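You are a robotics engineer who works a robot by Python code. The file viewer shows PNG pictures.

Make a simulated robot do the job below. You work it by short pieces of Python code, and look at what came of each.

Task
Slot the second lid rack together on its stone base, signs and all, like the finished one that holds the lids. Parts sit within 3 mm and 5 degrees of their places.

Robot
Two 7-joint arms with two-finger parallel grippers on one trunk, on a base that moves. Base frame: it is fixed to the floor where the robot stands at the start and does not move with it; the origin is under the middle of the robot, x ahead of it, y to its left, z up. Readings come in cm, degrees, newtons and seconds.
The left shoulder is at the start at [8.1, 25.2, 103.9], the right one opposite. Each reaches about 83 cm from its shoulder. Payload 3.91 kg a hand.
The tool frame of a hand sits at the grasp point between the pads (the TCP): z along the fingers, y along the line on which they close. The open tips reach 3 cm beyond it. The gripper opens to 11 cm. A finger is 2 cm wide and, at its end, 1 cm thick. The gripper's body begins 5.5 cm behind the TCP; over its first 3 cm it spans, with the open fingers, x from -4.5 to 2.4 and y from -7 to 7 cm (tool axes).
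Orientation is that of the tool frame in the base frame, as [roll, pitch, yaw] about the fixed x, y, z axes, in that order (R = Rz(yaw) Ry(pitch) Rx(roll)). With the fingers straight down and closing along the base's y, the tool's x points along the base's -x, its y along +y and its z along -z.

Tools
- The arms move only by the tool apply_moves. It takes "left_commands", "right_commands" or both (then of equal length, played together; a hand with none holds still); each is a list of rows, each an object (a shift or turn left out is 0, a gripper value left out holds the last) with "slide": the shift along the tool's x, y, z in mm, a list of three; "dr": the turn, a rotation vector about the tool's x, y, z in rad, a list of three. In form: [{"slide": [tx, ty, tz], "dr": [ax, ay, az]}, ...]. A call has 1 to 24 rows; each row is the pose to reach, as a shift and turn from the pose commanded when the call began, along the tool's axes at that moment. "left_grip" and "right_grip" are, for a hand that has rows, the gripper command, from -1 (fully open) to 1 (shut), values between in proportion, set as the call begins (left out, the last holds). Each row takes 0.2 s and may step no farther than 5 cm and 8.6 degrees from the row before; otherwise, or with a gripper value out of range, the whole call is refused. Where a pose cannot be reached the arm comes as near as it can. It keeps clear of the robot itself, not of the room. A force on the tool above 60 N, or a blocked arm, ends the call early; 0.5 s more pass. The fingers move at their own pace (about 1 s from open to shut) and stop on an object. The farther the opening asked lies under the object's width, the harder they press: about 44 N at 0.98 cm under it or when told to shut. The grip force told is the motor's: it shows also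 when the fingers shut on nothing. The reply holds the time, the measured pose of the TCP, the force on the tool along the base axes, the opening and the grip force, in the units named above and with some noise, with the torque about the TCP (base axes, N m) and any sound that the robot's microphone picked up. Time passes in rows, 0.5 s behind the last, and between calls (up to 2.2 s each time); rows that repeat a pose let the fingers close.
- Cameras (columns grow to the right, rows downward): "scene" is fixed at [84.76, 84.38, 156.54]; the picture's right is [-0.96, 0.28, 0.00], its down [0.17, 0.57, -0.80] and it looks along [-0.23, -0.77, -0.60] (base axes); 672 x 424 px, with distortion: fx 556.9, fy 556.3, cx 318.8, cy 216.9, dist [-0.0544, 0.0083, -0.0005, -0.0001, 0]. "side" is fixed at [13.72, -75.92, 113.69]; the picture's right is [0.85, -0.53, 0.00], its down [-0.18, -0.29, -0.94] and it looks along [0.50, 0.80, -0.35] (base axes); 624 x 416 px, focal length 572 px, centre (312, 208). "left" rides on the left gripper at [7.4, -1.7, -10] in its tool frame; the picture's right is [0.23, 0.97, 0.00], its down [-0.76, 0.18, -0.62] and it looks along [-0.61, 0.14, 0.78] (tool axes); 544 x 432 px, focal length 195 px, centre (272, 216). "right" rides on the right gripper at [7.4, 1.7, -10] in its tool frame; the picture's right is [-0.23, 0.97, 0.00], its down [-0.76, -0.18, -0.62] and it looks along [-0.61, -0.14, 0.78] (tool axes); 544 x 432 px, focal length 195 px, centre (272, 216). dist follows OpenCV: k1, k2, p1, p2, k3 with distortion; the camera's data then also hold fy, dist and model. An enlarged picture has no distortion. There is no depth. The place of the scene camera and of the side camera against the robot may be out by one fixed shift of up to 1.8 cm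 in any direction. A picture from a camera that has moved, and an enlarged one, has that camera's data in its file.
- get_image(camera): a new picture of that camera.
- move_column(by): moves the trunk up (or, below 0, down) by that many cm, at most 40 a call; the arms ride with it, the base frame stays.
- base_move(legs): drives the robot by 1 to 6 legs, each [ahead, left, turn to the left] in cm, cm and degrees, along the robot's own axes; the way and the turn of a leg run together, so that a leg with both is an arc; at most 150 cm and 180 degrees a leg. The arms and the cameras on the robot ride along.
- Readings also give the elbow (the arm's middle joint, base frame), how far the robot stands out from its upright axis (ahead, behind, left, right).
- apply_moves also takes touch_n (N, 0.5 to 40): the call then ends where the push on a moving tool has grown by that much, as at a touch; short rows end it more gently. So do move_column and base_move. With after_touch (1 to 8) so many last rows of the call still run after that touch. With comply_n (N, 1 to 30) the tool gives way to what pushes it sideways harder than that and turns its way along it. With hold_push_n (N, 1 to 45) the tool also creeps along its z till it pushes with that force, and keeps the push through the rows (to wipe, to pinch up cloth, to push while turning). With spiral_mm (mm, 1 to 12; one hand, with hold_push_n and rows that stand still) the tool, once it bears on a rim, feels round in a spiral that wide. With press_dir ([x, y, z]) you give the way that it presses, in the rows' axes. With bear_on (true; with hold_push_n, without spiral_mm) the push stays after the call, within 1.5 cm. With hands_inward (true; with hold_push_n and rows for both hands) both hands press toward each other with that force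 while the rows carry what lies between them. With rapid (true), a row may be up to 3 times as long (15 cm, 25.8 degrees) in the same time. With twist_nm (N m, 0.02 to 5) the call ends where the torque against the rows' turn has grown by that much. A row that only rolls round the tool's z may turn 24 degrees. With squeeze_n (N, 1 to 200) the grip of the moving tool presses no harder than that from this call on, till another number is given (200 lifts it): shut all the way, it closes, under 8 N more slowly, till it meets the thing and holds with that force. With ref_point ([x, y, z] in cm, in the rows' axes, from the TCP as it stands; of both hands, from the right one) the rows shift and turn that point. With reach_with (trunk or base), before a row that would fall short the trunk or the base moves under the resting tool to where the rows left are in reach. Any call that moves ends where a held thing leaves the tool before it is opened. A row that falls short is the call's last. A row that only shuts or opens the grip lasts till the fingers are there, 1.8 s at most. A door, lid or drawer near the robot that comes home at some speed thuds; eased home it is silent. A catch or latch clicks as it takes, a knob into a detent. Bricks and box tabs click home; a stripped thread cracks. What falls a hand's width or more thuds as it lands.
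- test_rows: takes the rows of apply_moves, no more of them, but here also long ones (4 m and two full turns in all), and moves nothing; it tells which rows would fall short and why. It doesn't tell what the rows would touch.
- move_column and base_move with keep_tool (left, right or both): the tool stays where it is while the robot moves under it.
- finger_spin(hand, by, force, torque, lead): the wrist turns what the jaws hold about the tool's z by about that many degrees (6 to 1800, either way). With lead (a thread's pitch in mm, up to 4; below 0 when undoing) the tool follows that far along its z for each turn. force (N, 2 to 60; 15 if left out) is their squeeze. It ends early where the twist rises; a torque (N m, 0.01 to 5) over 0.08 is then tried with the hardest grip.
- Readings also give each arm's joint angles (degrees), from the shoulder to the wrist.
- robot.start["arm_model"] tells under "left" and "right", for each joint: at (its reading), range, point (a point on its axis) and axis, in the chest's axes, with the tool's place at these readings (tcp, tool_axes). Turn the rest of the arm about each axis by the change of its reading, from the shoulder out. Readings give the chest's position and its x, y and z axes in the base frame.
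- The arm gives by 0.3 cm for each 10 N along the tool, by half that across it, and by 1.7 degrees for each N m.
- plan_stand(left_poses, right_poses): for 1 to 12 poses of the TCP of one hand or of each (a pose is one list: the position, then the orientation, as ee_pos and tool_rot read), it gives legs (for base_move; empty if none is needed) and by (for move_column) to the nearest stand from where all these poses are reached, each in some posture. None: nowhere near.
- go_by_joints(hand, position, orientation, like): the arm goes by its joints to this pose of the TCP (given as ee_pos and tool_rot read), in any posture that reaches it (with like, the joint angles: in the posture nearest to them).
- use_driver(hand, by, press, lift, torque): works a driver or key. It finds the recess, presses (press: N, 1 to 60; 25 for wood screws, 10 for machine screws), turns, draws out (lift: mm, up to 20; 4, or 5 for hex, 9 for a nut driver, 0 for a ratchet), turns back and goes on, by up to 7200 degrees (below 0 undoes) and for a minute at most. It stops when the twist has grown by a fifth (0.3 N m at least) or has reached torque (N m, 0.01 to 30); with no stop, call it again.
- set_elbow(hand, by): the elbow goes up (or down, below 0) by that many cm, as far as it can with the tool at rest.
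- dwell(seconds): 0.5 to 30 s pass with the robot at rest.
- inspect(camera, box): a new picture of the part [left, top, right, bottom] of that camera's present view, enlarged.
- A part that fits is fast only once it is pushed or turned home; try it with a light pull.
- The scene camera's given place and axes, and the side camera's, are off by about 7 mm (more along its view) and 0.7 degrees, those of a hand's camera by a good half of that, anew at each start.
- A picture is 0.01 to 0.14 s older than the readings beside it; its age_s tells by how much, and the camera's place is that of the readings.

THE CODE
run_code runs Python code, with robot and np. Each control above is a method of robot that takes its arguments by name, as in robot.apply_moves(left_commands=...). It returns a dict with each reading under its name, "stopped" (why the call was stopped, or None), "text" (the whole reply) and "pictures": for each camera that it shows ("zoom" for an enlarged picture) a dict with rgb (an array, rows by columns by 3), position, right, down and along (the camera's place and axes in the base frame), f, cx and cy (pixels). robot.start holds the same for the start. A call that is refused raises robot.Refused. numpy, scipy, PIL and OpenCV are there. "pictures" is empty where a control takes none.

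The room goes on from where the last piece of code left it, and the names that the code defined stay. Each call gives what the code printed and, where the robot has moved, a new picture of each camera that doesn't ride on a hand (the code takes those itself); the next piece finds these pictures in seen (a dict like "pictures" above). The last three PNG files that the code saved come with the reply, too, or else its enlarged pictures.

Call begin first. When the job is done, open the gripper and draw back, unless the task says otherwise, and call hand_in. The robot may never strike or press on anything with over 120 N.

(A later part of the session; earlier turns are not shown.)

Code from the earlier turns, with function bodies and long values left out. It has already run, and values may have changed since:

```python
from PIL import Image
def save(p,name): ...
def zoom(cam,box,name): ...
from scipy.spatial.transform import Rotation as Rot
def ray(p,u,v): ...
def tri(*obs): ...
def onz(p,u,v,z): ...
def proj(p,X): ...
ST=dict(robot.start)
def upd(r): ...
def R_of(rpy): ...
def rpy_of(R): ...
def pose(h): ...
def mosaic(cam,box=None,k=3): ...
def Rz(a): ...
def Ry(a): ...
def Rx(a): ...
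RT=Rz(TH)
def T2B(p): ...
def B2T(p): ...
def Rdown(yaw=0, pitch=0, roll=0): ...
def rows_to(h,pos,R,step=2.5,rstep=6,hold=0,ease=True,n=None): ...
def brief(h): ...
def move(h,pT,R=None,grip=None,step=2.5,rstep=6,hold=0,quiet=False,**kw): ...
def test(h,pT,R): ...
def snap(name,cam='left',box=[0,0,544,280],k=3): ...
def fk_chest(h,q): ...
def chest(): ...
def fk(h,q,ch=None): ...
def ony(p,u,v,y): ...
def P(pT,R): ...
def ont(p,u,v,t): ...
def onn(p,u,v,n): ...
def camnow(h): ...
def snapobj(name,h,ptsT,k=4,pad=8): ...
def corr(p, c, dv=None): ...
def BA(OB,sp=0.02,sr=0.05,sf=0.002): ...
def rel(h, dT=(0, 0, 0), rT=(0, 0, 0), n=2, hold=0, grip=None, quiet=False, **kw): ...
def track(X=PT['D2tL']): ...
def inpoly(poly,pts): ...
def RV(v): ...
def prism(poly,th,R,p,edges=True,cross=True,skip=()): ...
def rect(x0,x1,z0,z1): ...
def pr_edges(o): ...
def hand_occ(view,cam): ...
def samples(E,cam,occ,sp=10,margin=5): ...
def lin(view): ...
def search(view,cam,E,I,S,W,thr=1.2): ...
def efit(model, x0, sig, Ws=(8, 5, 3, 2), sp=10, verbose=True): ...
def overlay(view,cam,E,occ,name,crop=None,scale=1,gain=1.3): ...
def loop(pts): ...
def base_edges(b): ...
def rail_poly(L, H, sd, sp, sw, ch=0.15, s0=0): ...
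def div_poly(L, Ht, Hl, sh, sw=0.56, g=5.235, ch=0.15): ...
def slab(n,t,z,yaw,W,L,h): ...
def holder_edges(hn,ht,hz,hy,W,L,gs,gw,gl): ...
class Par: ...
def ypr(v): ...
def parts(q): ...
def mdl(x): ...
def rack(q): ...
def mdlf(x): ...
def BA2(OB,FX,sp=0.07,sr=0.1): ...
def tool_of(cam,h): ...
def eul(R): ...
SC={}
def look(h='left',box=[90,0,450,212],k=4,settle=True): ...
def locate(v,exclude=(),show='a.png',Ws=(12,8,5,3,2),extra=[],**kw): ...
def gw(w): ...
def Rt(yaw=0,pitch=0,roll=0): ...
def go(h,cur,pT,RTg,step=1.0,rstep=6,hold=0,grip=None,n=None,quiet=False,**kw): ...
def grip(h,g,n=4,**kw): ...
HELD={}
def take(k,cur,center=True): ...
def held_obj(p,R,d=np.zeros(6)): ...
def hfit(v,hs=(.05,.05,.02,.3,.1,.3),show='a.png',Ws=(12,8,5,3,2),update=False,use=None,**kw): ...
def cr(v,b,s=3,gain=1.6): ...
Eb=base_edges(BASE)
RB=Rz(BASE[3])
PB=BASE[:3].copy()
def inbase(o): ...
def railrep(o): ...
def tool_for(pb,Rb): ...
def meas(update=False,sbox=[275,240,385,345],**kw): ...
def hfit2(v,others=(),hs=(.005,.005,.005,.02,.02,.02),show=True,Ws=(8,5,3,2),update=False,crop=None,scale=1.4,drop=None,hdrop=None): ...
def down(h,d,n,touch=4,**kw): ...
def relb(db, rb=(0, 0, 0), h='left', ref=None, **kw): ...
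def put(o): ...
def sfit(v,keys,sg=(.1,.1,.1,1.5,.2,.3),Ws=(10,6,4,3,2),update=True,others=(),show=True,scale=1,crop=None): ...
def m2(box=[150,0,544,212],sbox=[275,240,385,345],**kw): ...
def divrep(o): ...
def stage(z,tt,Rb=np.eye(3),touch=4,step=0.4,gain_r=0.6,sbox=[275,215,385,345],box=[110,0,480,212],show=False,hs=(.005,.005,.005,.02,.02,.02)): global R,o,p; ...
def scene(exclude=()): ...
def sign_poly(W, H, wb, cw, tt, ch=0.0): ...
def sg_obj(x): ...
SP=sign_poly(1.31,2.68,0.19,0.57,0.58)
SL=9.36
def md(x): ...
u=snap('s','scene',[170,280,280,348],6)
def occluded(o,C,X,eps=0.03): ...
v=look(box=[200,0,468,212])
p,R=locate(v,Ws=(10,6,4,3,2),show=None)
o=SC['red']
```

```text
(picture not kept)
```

```python
r=grip('left',1.0,n=8,squeeze_n=25)
take('red',(p,R),center=False);HELD['p'][1]=-0.18
r=rel('left',(0,0,2),n=5)
v=look(box=[200,0,468,212]);p,R,o=hfit2(v,hs=(.05,.03,.05,.5,.3,.5),Ws=(8,5,3,2),update=True,scale=2.5,crop=(180,350,480,848))
print(HELD['p'],Rot.from_matrix(HELD['R']).as_euler('xyz',degrees=True))
r=rel('left',(0,0,8),n=6)
r=move('left',[66,24,92],Rdown(87),step=2)
r=move('left',[63,20,92],Rdown(177),step=2,rstep=5)
print(test('left',[60.3,16.5,82],Rdown(267.7)))
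r=move('left',[61,17,92],Rdown(267.7),step=2,rstep=5);print(ST['left_joint angles'])
```

```text
left T=[73.41 30.38 76.05] rpy=[ 0.  -0.2 87.3] F=[ 0.93 -0.84 -1.  ] M=[-0.01 -0.   -0.02] w=1.27 g=21.7 stop=None
left T=[73.36 30.31 78.13] rpy=[ 0.  -0.2 87.3] F=[0.42 1.21 0.2 ] M=[ 0.   -0.01 -0.02] w=1.27 g=21.6 stop=None
n/med: [(128, 0.07)]
true tcp [73.384, 30.268, 78.103] [ 0.11 -0.22 87.24] dv [ 0.02 -0.    0.01 -0.01  0.   -0.01] held d [0.012, -0.004, -0.016, 0.108, 0.07, -0.214]
[ 0.07 -0.19  1.17] [-179.82   -0.21   89.88]
left T=[73.39 30.48 86.  ] rpy=[ 0.  -0.2 87.3] F=[ 0.22 -0.03  0.7 ] M=[-0.   -0.02  0.  ] w=1.27 g=21.8 stop=None
left T=[65.88 23.99 92.13] rpy=[-0.2  0.2 86.7] F=[-0.03 -0.22 -1.  ] M=[-0.01  0.01  0.01] w=1.27 g=21.4 stop=None
left T=[63.18 19.97 92.07] rpy=[ -0.    0.1 176.9] F=[-0.86  0.33  0.7 ] M=[-0.   -0.02  0.01] w=1.27 g=21.5 stop=None
every row is in reach
left T=[60.9  17.01 91.93] rpy=[ -0.1   0.1 -92.3] F=[-0.29  0.22 -0.9 ] M=[0.01 0.03 0.03] w=1.27 g=22.0 stop=None
[120.9, 42.3, -78.1, 107.0, -88.2, 100.6, 152.4]
at 334 s; pictures: scene, side, a.png
```

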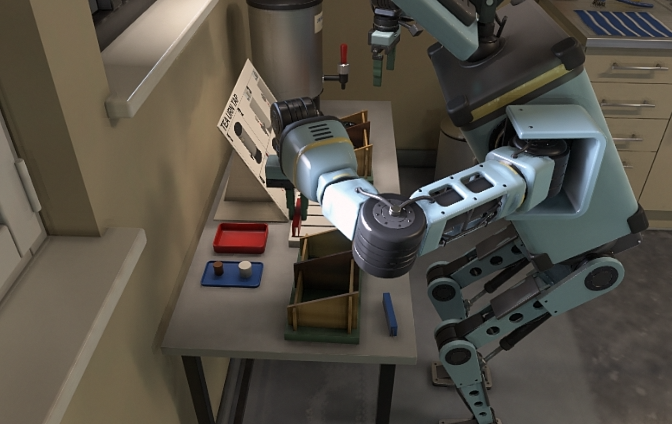

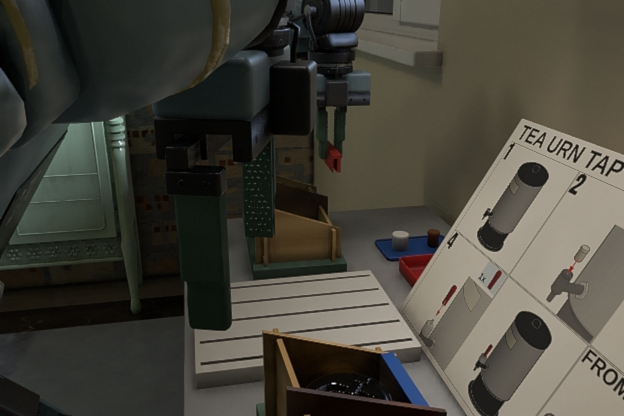

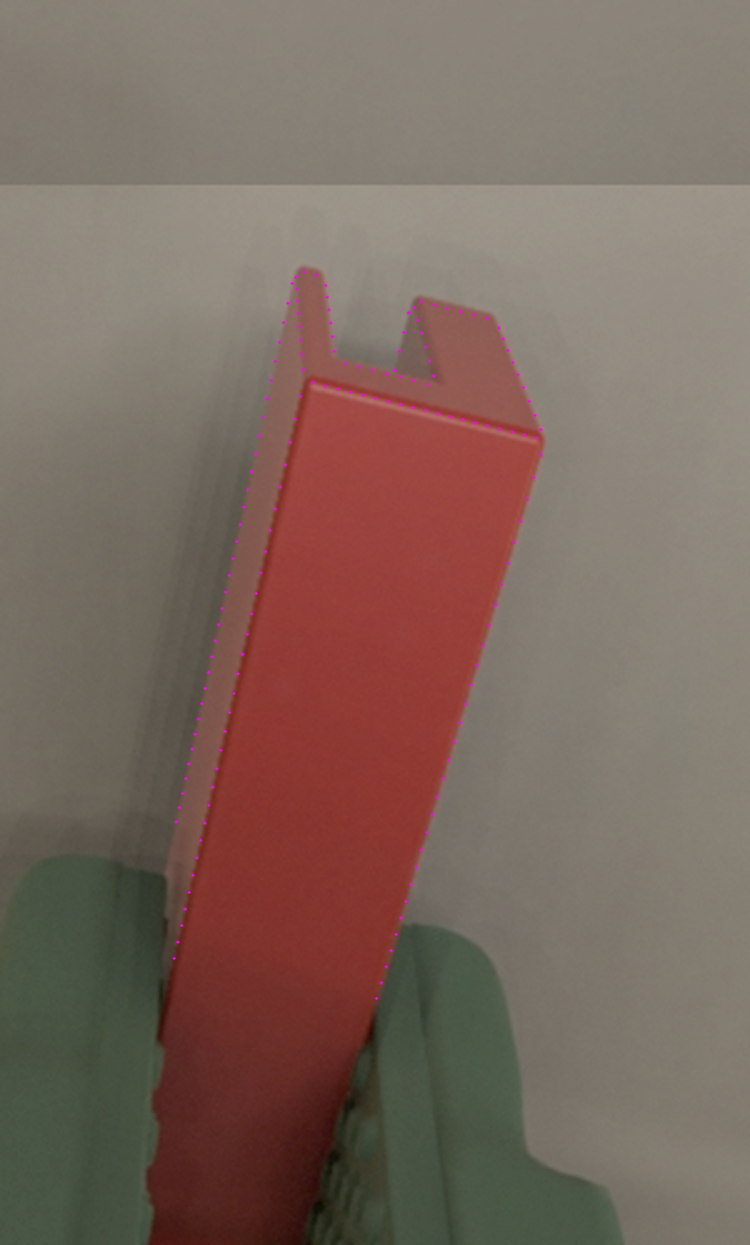

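```python
def signrep(o):
    lo=SC['Lo'];c=np.array([[0,-SL/2,-2.68],[0,SL/2,-2.68]])@o['R'].T+o['p'];cb=(c-PB)@RB
    cl=(c-lo['p'])@lo['R']
    print('channel mouth ends',np.round(cb[0],3).tolist(),np.round(cb[1],3).tolist(),'off rail (n)',np.round(-cl[:,1],3).tolist(),'above',np.round(cl[:,2],2).tolist(),'rpy',Rot.from_matrix(RB.T@o['R']).as_euler('xyz',degrees=True))
pt,Rg=tool_for([5.26,-5.29,10.8],np.eye(3));print(pt)
r=move('left',pt,RT@Rg,step=1.2);print(ST['left_joint angles'])
v=look(box=[70,0,338,212]);u=snap('s','scene',[275,210,385,348],6);w=snap('w','side',[250,160,353,275],6)
# side camera calibration on the rack
E_,occ_=scene()
P3=np.array([Eb[0,0],Eb[1,0]]);print(proj(corr(w,np.zeros(7)),P3));save(w,'c.png')
p,R,o=hfit2(v,[u],hs=(.02,.01,.02,.1,.1,.1),Ws=(10,7,5,3,2),scale=1);signrep(o)
```

```text
[60.31 16.41 86.26]
left T=[60.28 16.36 86.19] rpy=[  0.   -0.4 -92.4] F=[-0.08 -0.98  0.  ] M=[-0.03  0.02 -0.02] w=1.27 g=22.6 stop=None
[114.9, 42.7, -80.6, 109.2, -93.9, 95.4, 153.5]
[[ 58.42 708.19]
 [622.24 661.34]]
n/med: [(675, 0.35), (779, 0.42)]
true tcp [60.233, 16.2, 86.26] [  0.02  -0.23 -92.36] dv [-0.07  0.03  0.02  0.17 -0.03  0.06] held d [0.031, 0.001, 0.011, -0.037, -0.026, 0.011]
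channel mouth ends [5.188, -10.154, 8.118] [5.185, -0.794, 8.105] off rail (n) [-0.069, -0.069] above [2.91, 2.88] rpy [-0.08  0.15  0.02]
at 336 s; pictures: scene, side, c.png, a.png, b.png
```

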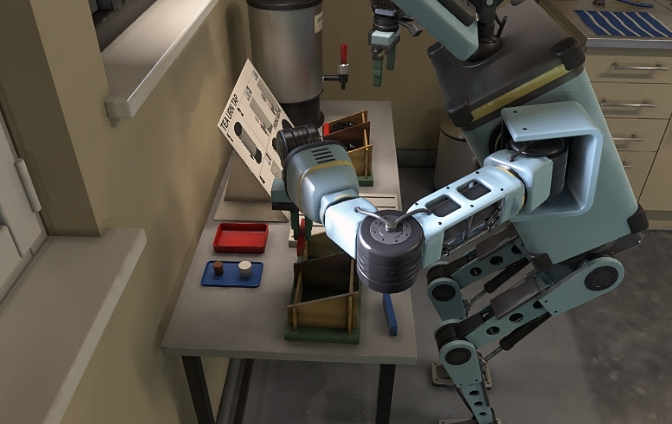

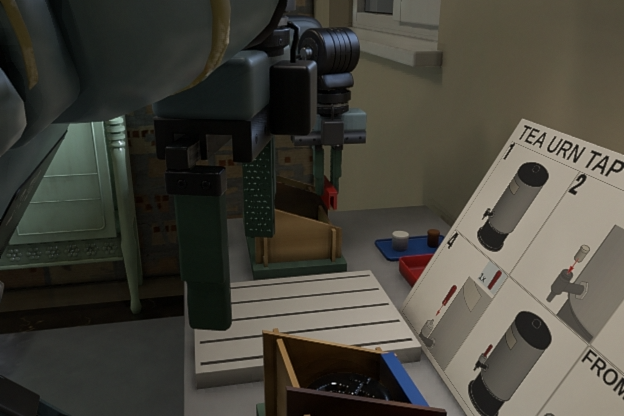

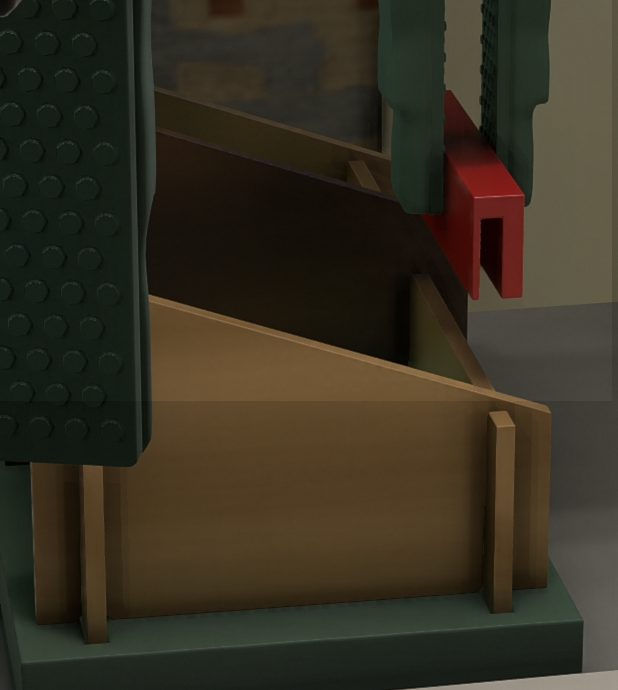

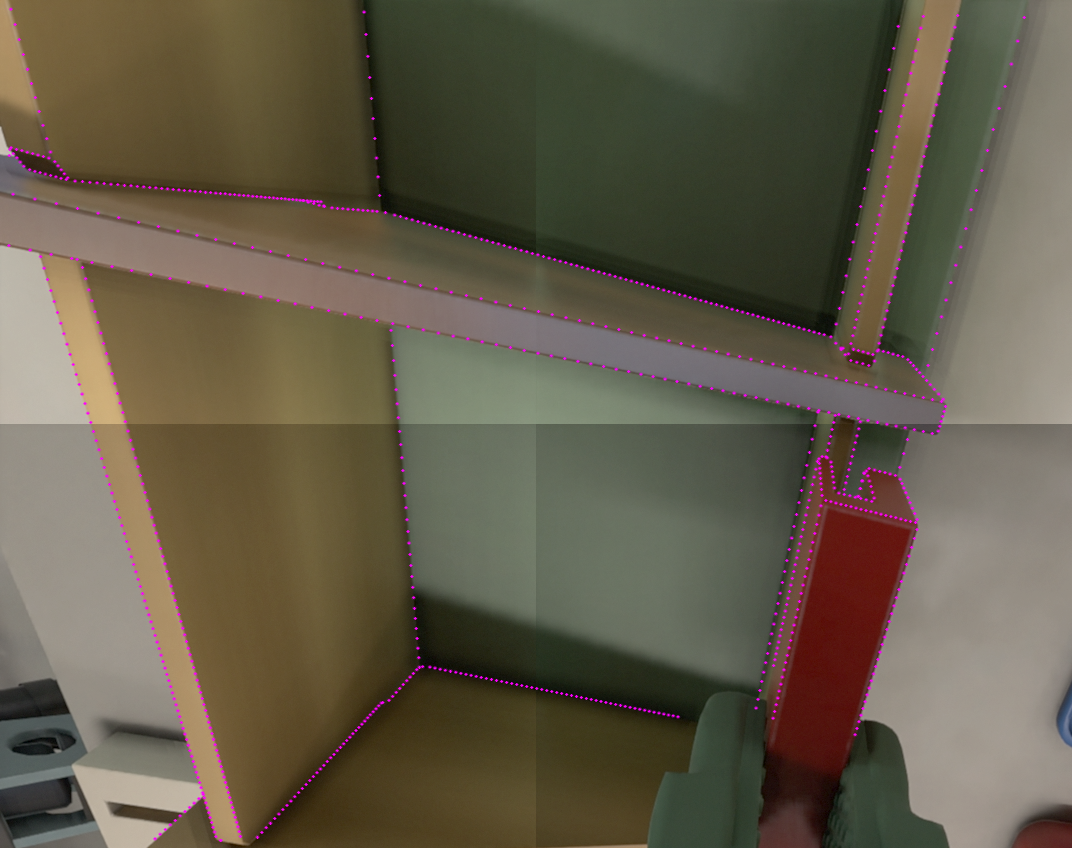

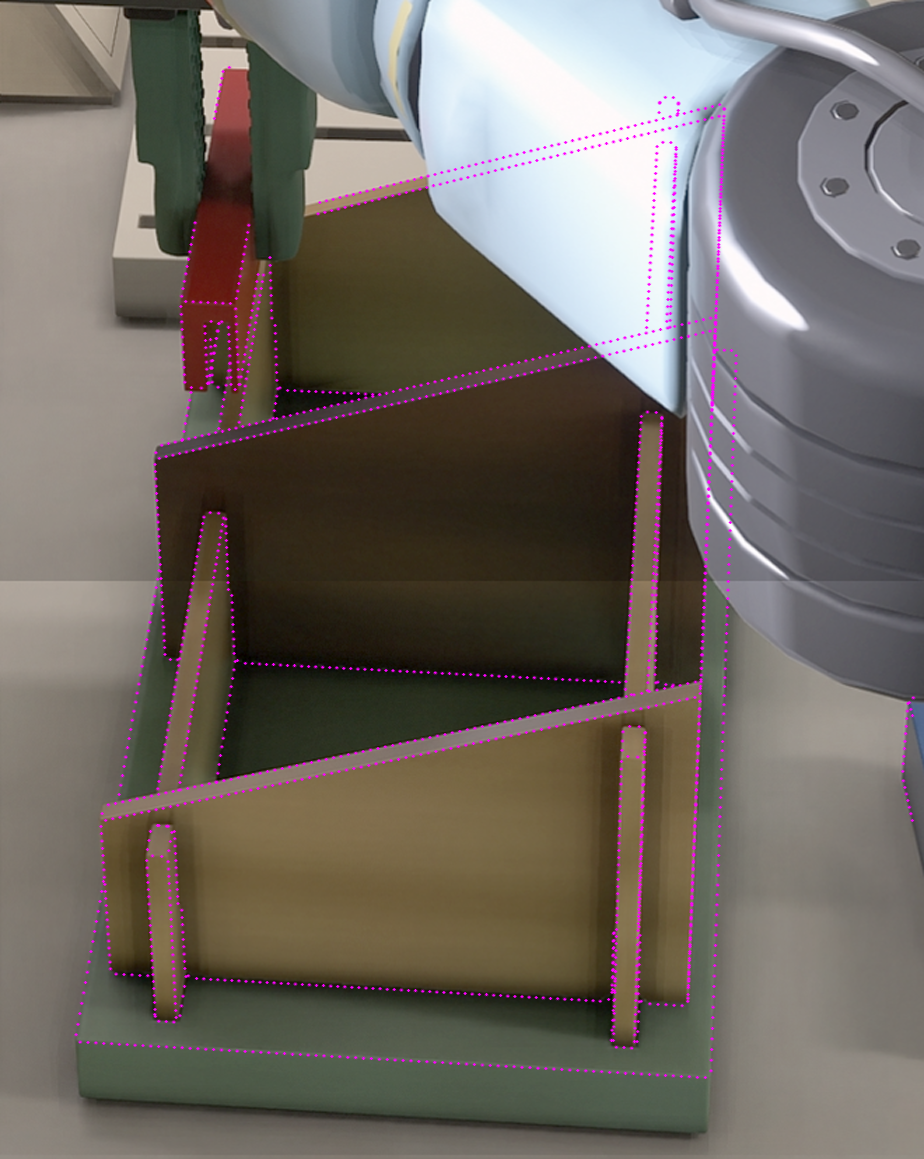

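```python
def sstage(z,tt,nn=5.257,touch=3,step=0.3,gain_r=0.3,box=[140,0,408,212],show=True,crop=(400,250,720,848),hs=(.003,.003,.003,.02,.02,.02),n=None):
    global p,R,o,v
    pt,Rg=tool_for([nn,tt,z],np.eye(3))
    Rg2=Rot.from_rotvec(Rot.from_matrix(Rg@R.T).as_rotvec()*gain_r).as_matrix()@R
    pt=pt+Rg@HELD['p']-Rg2@HELD['p']
    r=go('left',(p,R),pt,Rg2,step=step,touch_n=touch,n=n)
    v=look(box=box);p,R,o=hfit2(v,[],hs=hs,Ws=(10,7,5,3,2),show=show,crop=crop,scale=2.2);signrep(o);return r
r=sstage(9.3,-5.29,show=False)
r=sstage(8.25,-5.29)
w=robot.inspect(camera='side',box=[280,175,384,244])['pictures']['zoom'];Image.fromarray(cr(w,(180,100,420,400),3,1.8)).save('b.png')
```

```text
left T=[60.46 16.41 84.67] rpy=[  0.   -0.4 -92.4] F=[ 0.34  0.23 -0.6 ] M=[ 0.03 -0.01 -0.05] w=1.27 g=22.1 stop=None
n/med: [(465, 0.34)]
true tcp [60.37, 16.381, 84.795] [ -0.03  -0.34 -92.3 ] dv [ 0.04  0.06  0.02 -0.04  0.08  0.17] held d [0.002, 0.001, 0.0, -0.005, 0.001, 0.004]
channel mouth ends [5.319, -10.002, 6.67] [5.303, -0.642, 6.644] off rail (n) [0.059, 0.047] above [1.46, 1.42] rpy [-0.16  0.23  0.09]
left T=[60.43 16.63 83.57] rpy=[  0.   -0.4 -92.4] F=[-0.35  0.09 -1.9 ] M=[-0.04 -0.01  0.  ] w=1.27 g=21.8 stop=None
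n/med: [(427, 0.35)]
true tcp [60.355, 16.466, 83.688] [ -0.03  -0.39 -92.31] dv [-0.08 -0.01  0.01 -0.04 -0.03  0.04] held d [0.003, 0.001, 0.001, -0.004, 0.001, 0.004]
channel mouth ends [5.298, -9.92, 5.567] [5.285, -0.56, 5.532] off rail (n) [0.036, 0.026] above [0.35, 0.31] rpy [-0.21  0.24  0.08]
at 340 s; pictures: scene, side, a.png, b.png
```

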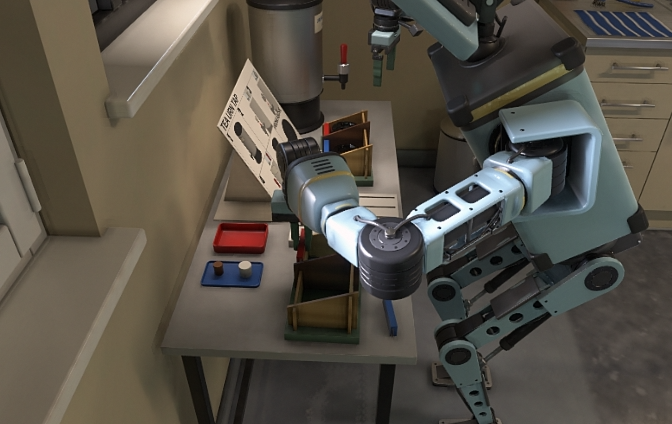

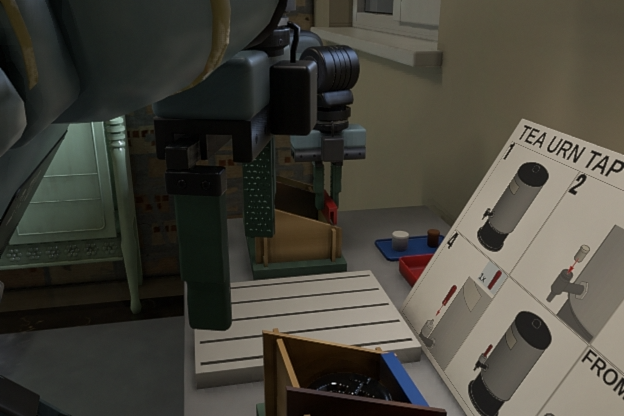

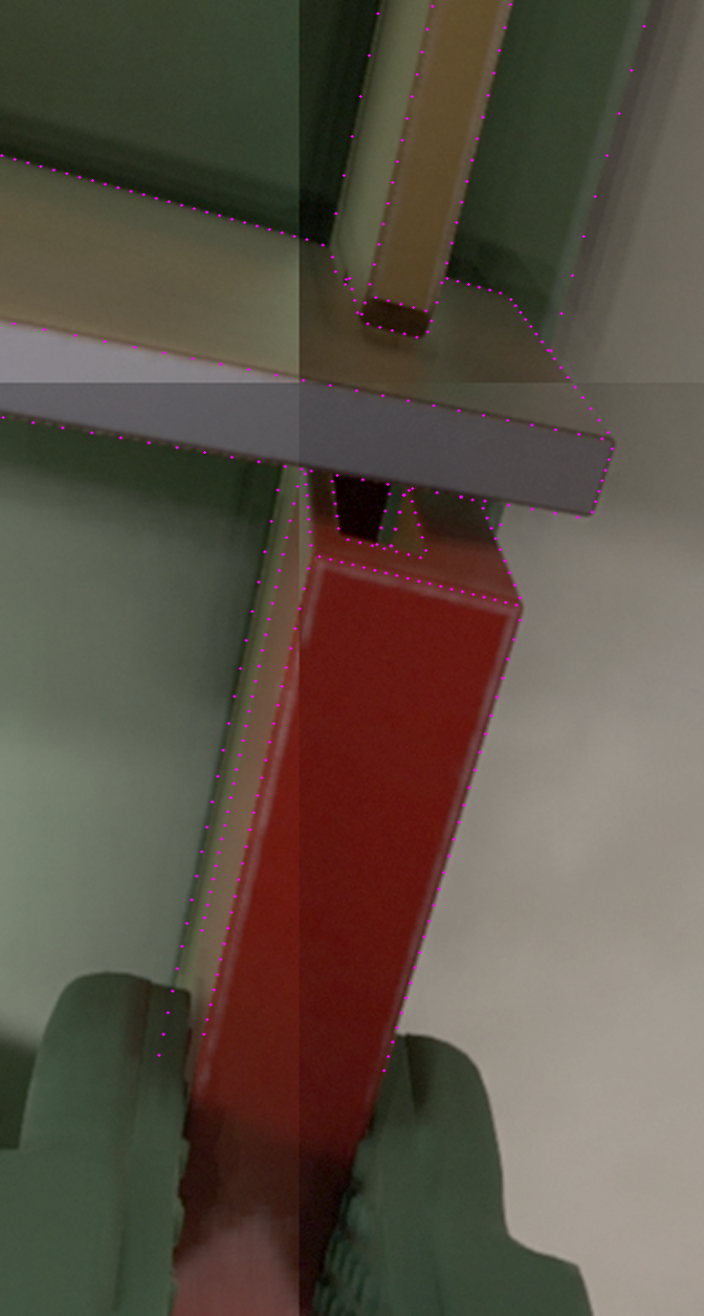

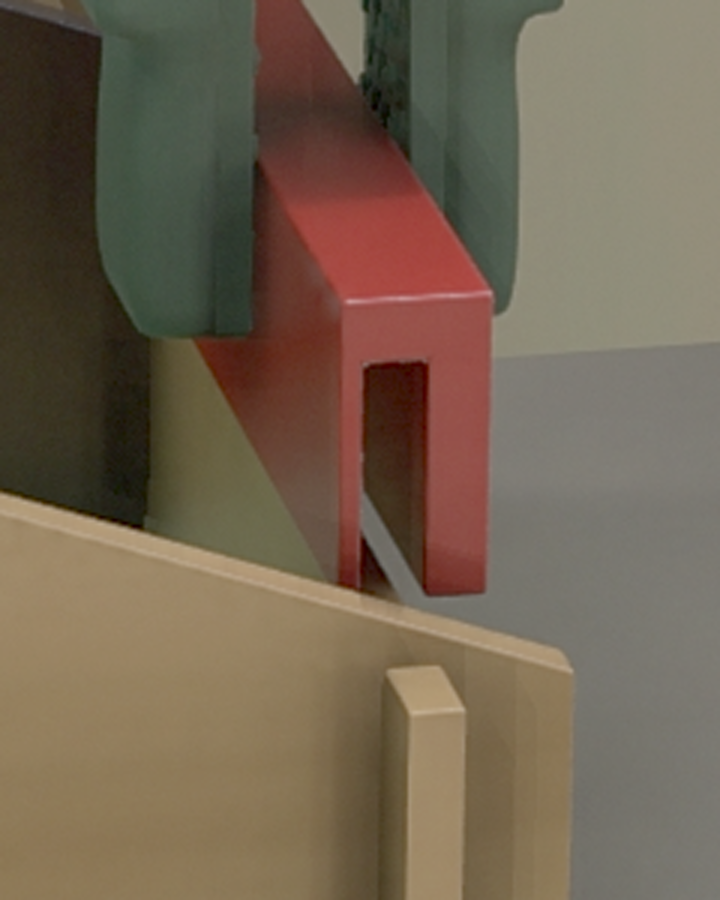

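```python
r=relb((-0.025,-0.03,0),n=1,quiet=True)
r=relb((0,0,-0.9),n=12,touch_n=3)
v=look(box=[140,0,408,212]);p,R,o=hfit2(v,[],hs=(.01,.005,.02,.1,.1,.1),Ws=(10,7,5,3,2),crop=(400,250,720,848),scale=2.2);signrep(o)
```

```text
left T=[60.41 16.55 82.72] rpy=[ -0.1  -0.4 -92.4] F=[-0.35  0.41 -0.5 ] M=[0.02 0.02 0.01] w=1.27 g=21.9 stop=None
n/med: [(402, 0.27)]
true tcp [60.322, 16.469, 82.798] [  0.13  -0.22 -92.32] dv [-0.14  0.08 -0.04  0.08 -0.17  0.1 ] held d [0.015, -0.0, 0.006, 0.109, 0.007, 0.022]
channel mouth ends [5.264, -9.894, 4.657] [5.257, -0.534, 4.652] off rail (n) [0.001, -0.003] above [-0.56, -0.57] rpy [-0.03  0.19  0.05]
at 343 s; pictures: scene, side, a.png
```

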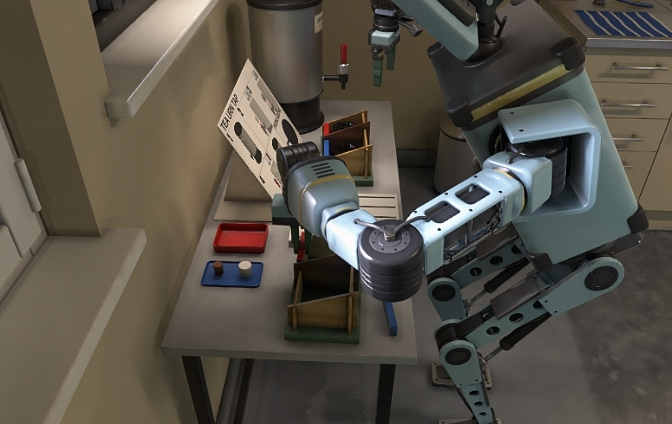

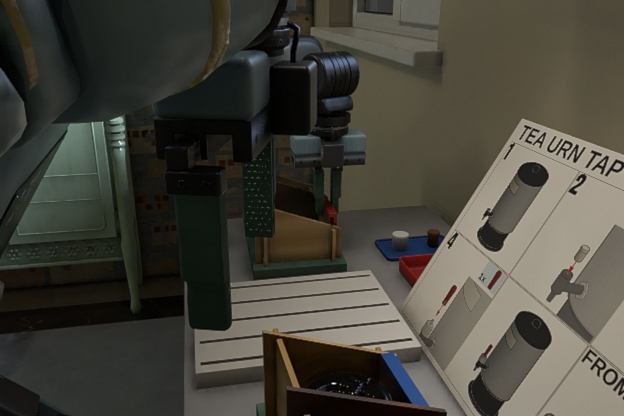

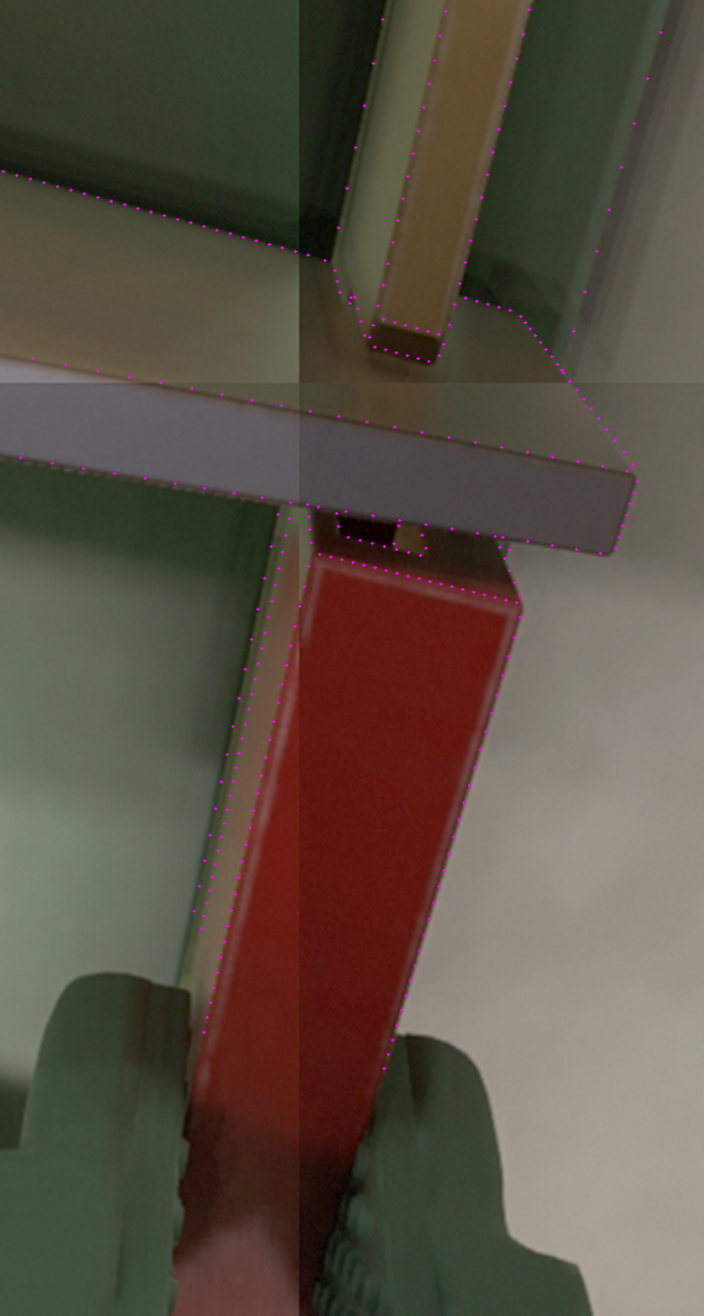

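```python
r=relb((0,-0.04,-1.95),n=16,touch_n=5)
v=look(box=[140,0,408,212]);p,R,o=hfit2(v,[],hs=(.01,.005,.03,.1,.1,.1),Ws=(10,7,5,3,2),crop=(400,250,720,848),scale=2.2);signrep(o);print(inbase(o)[0])
```

```text
left T=[60.33 16.59 81.44] rpy=[  0.2  -0.2 -92.4] F=[ 0.2  -0.57  0.5 ] M=[-0.01 -0.03  0.03] w=1.27 g=22.0 stop=stopped in row 15 (left hand): the force on the tool changed by as much as was asked; the commanded pose now lies on the row's line, as far along as the tool got
n/med: [(382, 0.2)]
true tcp [60.287, 16.403, 81.354] [  0.1   -0.28 -92.32] dv [-0.05  0.03 -0.02 -0.16 -0.07  0.07] held d [-0.003, -0.0, -0.02, 0.038, 0.01, 0.013]
channel mouth ends [5.237, -9.982, 3.243] [5.226, -0.622, 3.229] off rail (n) [-0.029, -0.037] above [-1.97, -2.0] rpy [-0.09  0.14  0.07]
[ 5.24 -5.3   5.92]
at 347 s; pictures: scene, side, a.png
```

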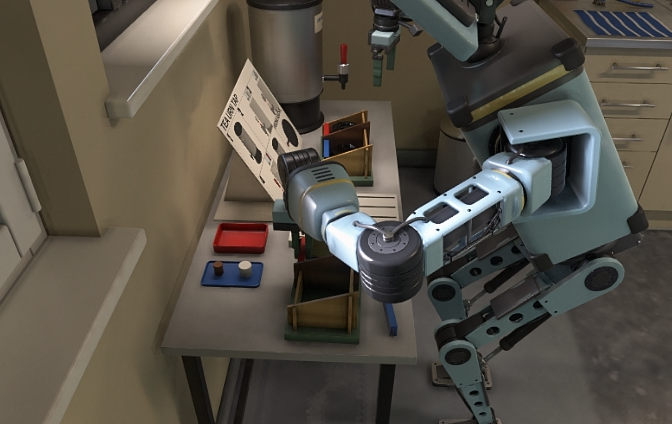

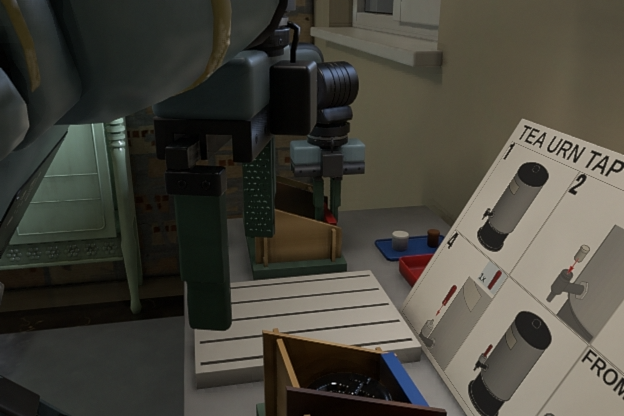

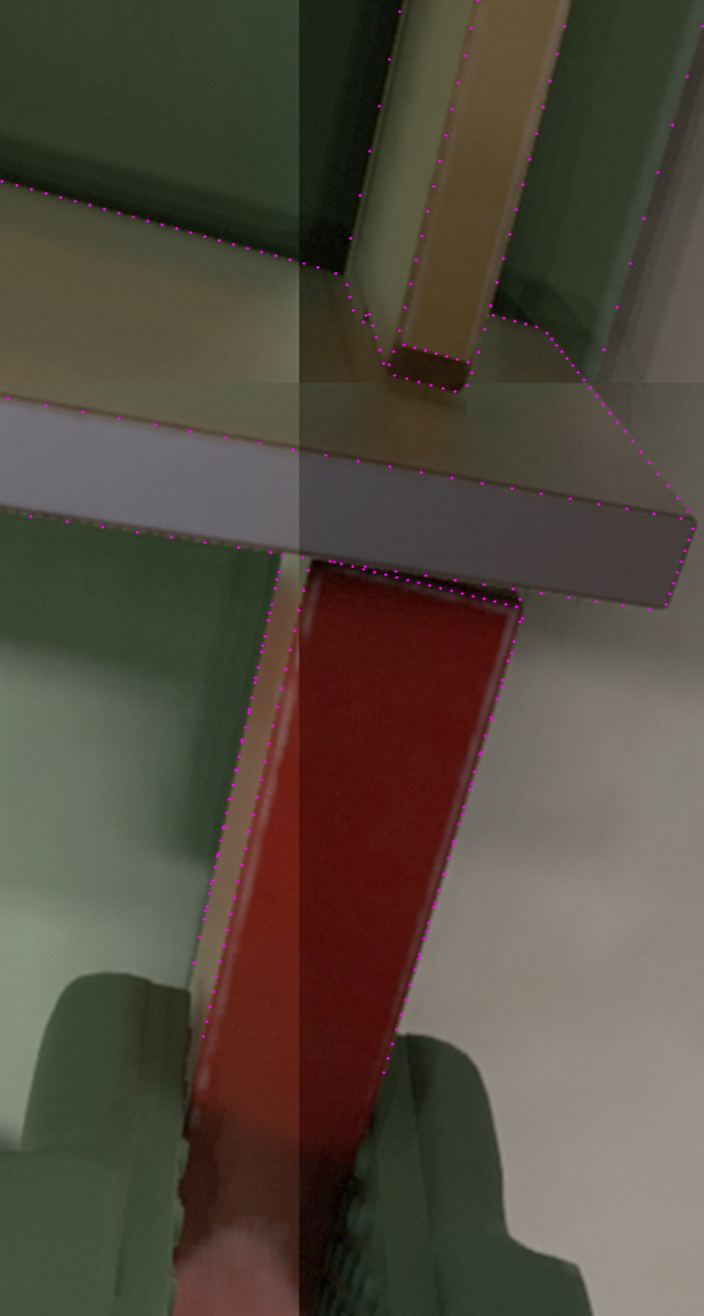

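```python
r=grip('left',gw(1.9),n=3);r=grip('left',gw(3.2),n=3)
put(o)
r=rel('left',(0,0,12),n=8)
r=move('left',[57,22,94],Rdown(180),step=2)
r=move('left',[52,26,93],Rdown(96.7),step=2);print(ST['left_joint angles'])
print(test('left',[42.2,27.9,90],Rdown(96.7)))
print(robot.plan_stand(left_poses=[P([42.2,27.9,76],Rdown(96.7)),P([42.2,27.9,92],Rdown(96.7)),P([60.7,27,81.3],Rdown(267.7)),P([60.7,27,92],Rdown(267.7))])['text'])
```

```text
left T=[60.34 16.6  81.44] rpy=[  0.1  -0.2 -92.4] F=[0.22 0.29 0.6 ] M=[0.02 0.02 0.03] w=1.86 g=0.0 stop=None
left T=[60.34 16.6  81.44] rpy=[  0.1  -0.2 -92.4] F=[ 0.08  0.98 -0.1 ] M=[-0.01 -0.01 -0.02] w=3.2 g=0.0 stop=None
left T=[60.33 16.61 93.31] rpy=[  0.1  -0.2 -92.4] F=[-0.76  0.05 -0.2 ] M=[ 0.02 -0.03  0.02] w=3.2 g=0.1 stop=None
left T=[56.83 21.9  93.81] rpy=[ -0.1   0.2 180. ] F=[ 0.41  0.04 -0.6 ] M=[-0.02 -0.01  0.03] w=3.2 g=0.1 stop=None
left T=[52.26 25.98 93.17] rpy=[-0.2  0.2 96.9] F=[-0.94 -0.33  1.  ] M=[-0.01  0.01 -0.01] w=3.2 g=0.1 stop=None
[118.5, 63.8, -71.3, 126.6, -82.7, 102.9, -19.7]
left hand would fall short: row 8 (row 8: joint 4 at its end (1 is at the shoulder); short by 1.5 cm and 0.0 degrees; the last pose is in reach with the trunk moved by -10.0 cm; with reach_with the robot looks for a place from which the rows are in reach)
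legs: []
by: 10.0
at 358 s; pictures: scene, side
```

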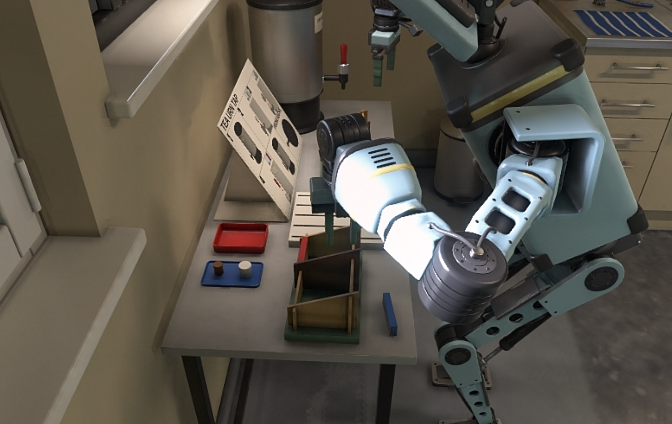

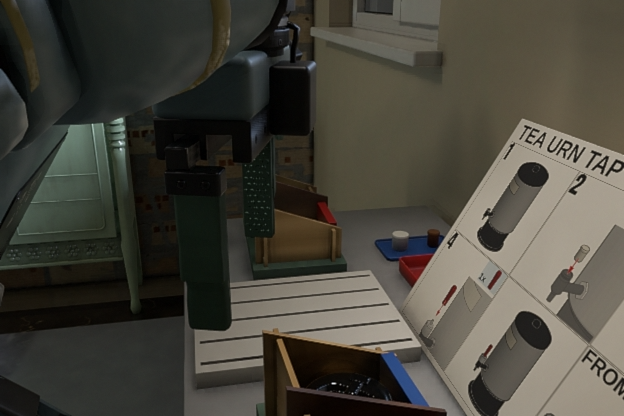

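```python
r=upd(robot.base_move(legs=[[-9,0,0]]));print(r['stopped'],r['robot x, y, heading']);print(brief('left'));print(brief('right'))
print(test('left',[42.2,27.9,76],Rdown(96.7)))
r=move('left',[42.0,27.9,91],Rdown(96.7),step=1.5,grip=gw(3.0))
r=move('left',[41.8,27.85,84],Rdown(96.7),step=1.0,touch_n=4);print(ST['left_joint angles'])
v=look(box=[100,0,368,212]);p,R=sfit(v,['blue'],sg=(.05,.05,0.01,0.01,0.01,.3),Ws=(14,10,6,4,3,2))
print(SC['blue']['p'],Rot.from_matrix(SC['blue']['R']).as_euler('xyz',degrees=True))
```

```text
None [0.88, -3.02, -19.4]
left T=[42.46 26.01 93.33] rpy=[-0.4  0.1 97.1] F=[-1.53  0.42  0.8 ] M=[-0.01 -0.04  0.03] w=3.2 g=0.0 stop=None
right T=[ 31.82 -36.45 100.09] rpy=[ -0.1  -0.2 -19.5] F=[-0.76  0.05  0.5 ] M=[-0.   -0.05 -0.01] w=10.98 g=0.1 stop=None
every row is in reach
left T=[42.51 27.77 90.68] rpy=[ 0.3  0.  96.5] F=[-0.09 -0.35 -1.1 ] M=[ 0.01 -0.01 -0.01] w=2.96 g=0.0 stop=None
left T=[41.73 28.09 84.24] rpy=[-0.1  0.  97. ] F=[ 0.13 -0.06  0.3 ] M=[ 0.01 -0.01 -0.02] w=2.96 g=0.0 stop=None
[106.7, 69.6, -75.9, 129.8, -95.0, 92.7, -23.7]
n/med: [(529, 0.22)]
true tcp [41.726, 27.924, 84.223] [ 0.08  0.22 96.84] dv [-0.07  0.05  0.07 -0.09  0.15 -0.03]
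blue in base [-12.943, 5.422, 0.61] [   0.     -0.   -171.21] d [ 0.01 -0.01 -0.    0.   -0.   -0.19]
[42.36 27.9  74.9 ] [   0.     -0.   -173.48]
at 364 s; pictures: scene, side, a.png
```

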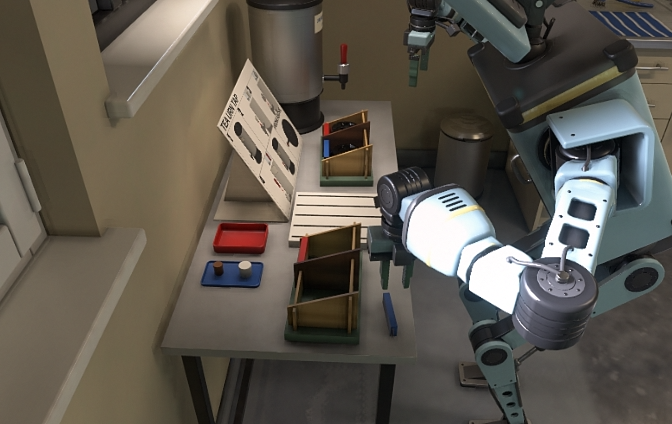

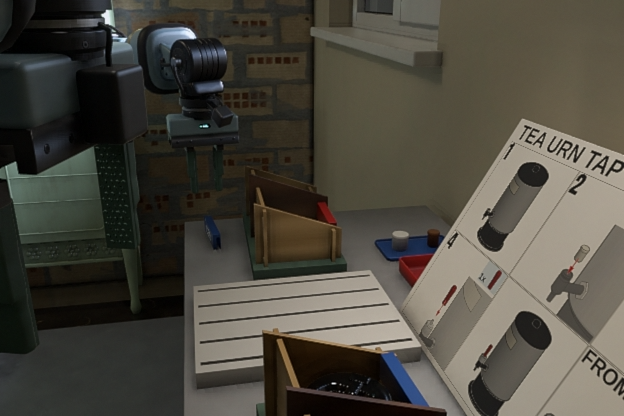

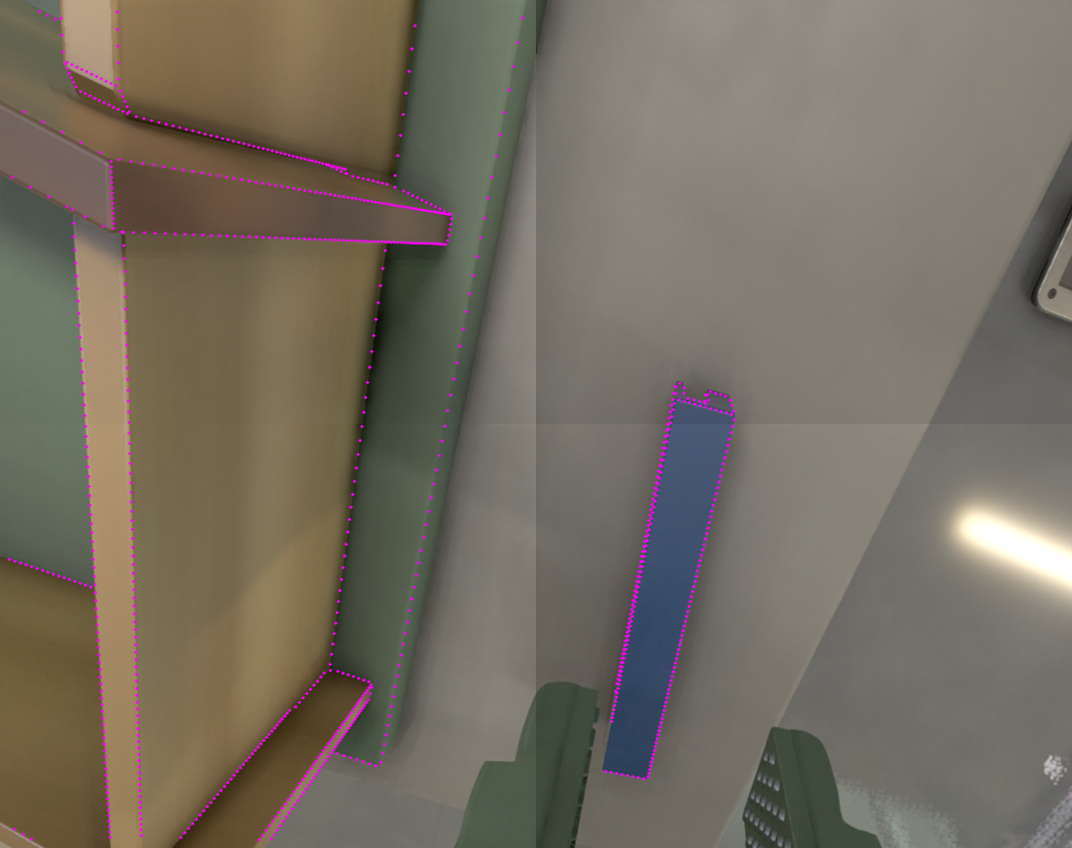

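```python
r=go('left',(p,R),[42.16,27.88,79.3],Rt(96.55),touch_n=3,step=0.7)
v=look(box=[100,0,368,212]);p,R=locate(v,Ws=(10,6,4,3,2),show=None)
z=zoom('scene',[320,225,460,340],'a.png');z=zoom('side',[160,130,310,260],'b.png')
```

```text
left T=[42.3  28.04 79.3 ] rpy=[-0.1 -0.5 96.4] F=[ 0.26 -0.12  0.2 ] M=[ 0.01 -0.02 -0.01] w=2.96 g=0.1 stop=None
n/med: [(403, 0.41)]
true tcp [42.199, 27.835, 79.302] [-0.18 -0.38 96.35] dv [-0.06 -0.08 -0.06  0.03  0.04 -0.04] sd [0.017, 0.007, 0.011, 0.032, 0.068, 0.023]
at 367 s; pictures: scene, side, a.png, b.png
```

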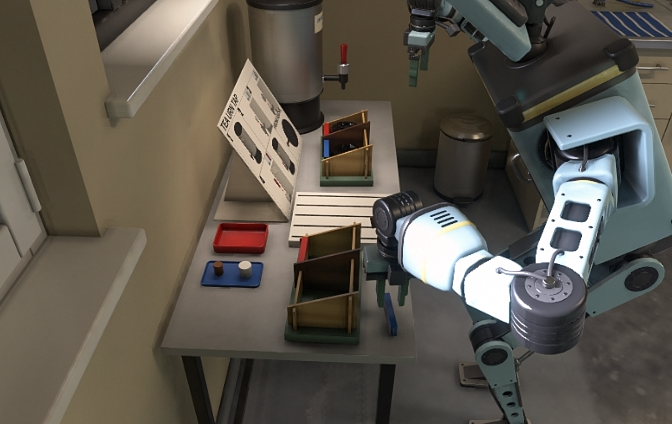

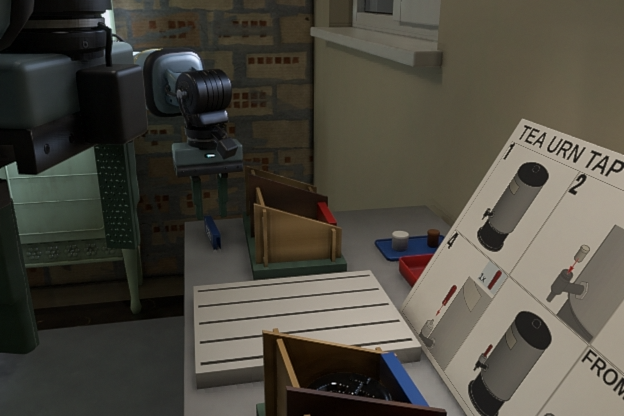

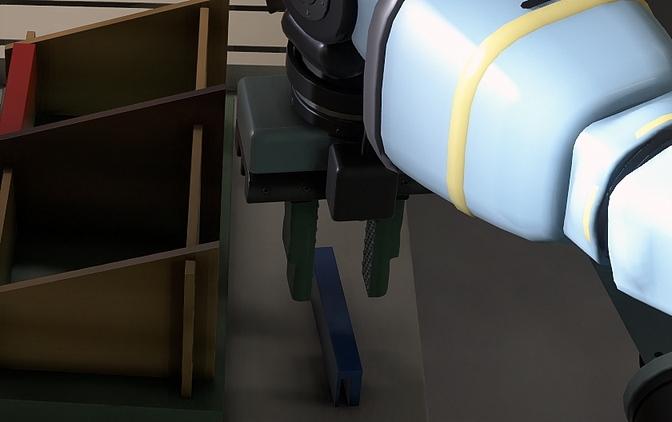

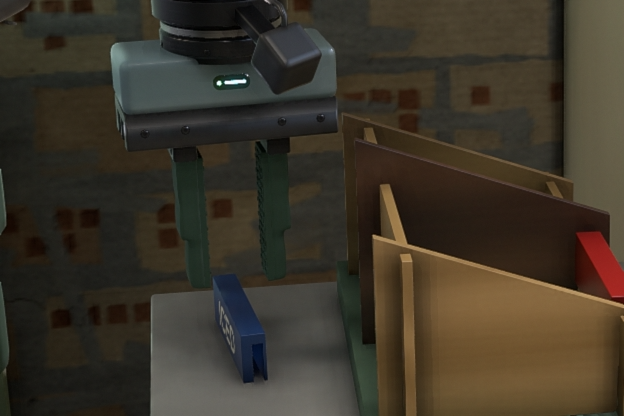

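```python
Rg=Rot.from_rotvec(Rot.from_matrix(Rt(96.55)@R.T).as_rotvec()*0.5).as_matrix()@R
r=go('left',(p,R),[42.18,27.88,76.1],Rg,touch_n=3,step=0.5)
v=look(box=[100,0,368,212]);p,R=locate(v,Ws=(10,6,4,3,2),show=None)
o=SC['blue'];pl=R.T@(o['p']-p);print(pl,Rot.from_matrix(R.T@o['R']).as_euler('xyz',degrees=True))
assert not r['stopped'] and abs(pl[1]+0.18)<0.15
r=grip('left',1.0,n=8,squeeze_n=25)
take('blue',(p,R),center=False);HELD['p'][1]=-0.185
r=rel('left',(-0.3,0,2),n=5)
v=look(box=[200,0,334,212]);p,R,o=hfit2(v,hs=(.05,.03,.05,.5,.3,.5),Ws=(8,5,3,2),update=True,scale=2.5,crop=(180,350,480,848))
print(HELD['p'],Rot.from_matrix(HELD['R']).as_euler('xyz',degrees=True))
```

```text
left T=[42.23 28.04 75.96] rpy=[ 0.1 -0.1 96.7] F=[-0.18 -0.7   0.9 ] M=[-0.01 -0.    0.02] w=2.96 g=0.1 stop=None
n/med: [(201, 0.58)]
true tcp [42.097, 27.95, 75.94] [-0.29  0.29 97.02] dv [ 0.01 -0.    0.04 -0.33 -0.22  0.33] sd [0.019, 0.015, 0.01, 0.081, 0.083, 0.031]
[ 0.07 -0.25  1.05] [179.72   0.29  90.51]
left T=[42.23 28.04 75.99] rpy=[ 0.1 -0.1 96.7] F=[0.41 0.04 0.1 ] M=[ 0.01 -0.01 -0.01] w=1.25 g=23.0 stop=None
left T=[41.78 27.94 78.03] rpy=[ 0.1 -0.1 96.7] F=[ 0.8  -0.46  0.  ] M=[ 0.03  0.   -0.02] w=1.25 g=23.0 stop=None
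n/med: [(84, 0.15)]
true tcp [41.884, 27.888, 78.009] [-0.01 -0.1  96.71] dv [-0.03  0.   -0.01 -0.    0.02  0.01] held d [-0.002, 0.0, -0.0, 0.446, -0.06, -0.558]
[ 0.07 -0.19  1.04] [179.65  -0.15  89.95]
at 374 s; pictures: scene, side, a.png
```

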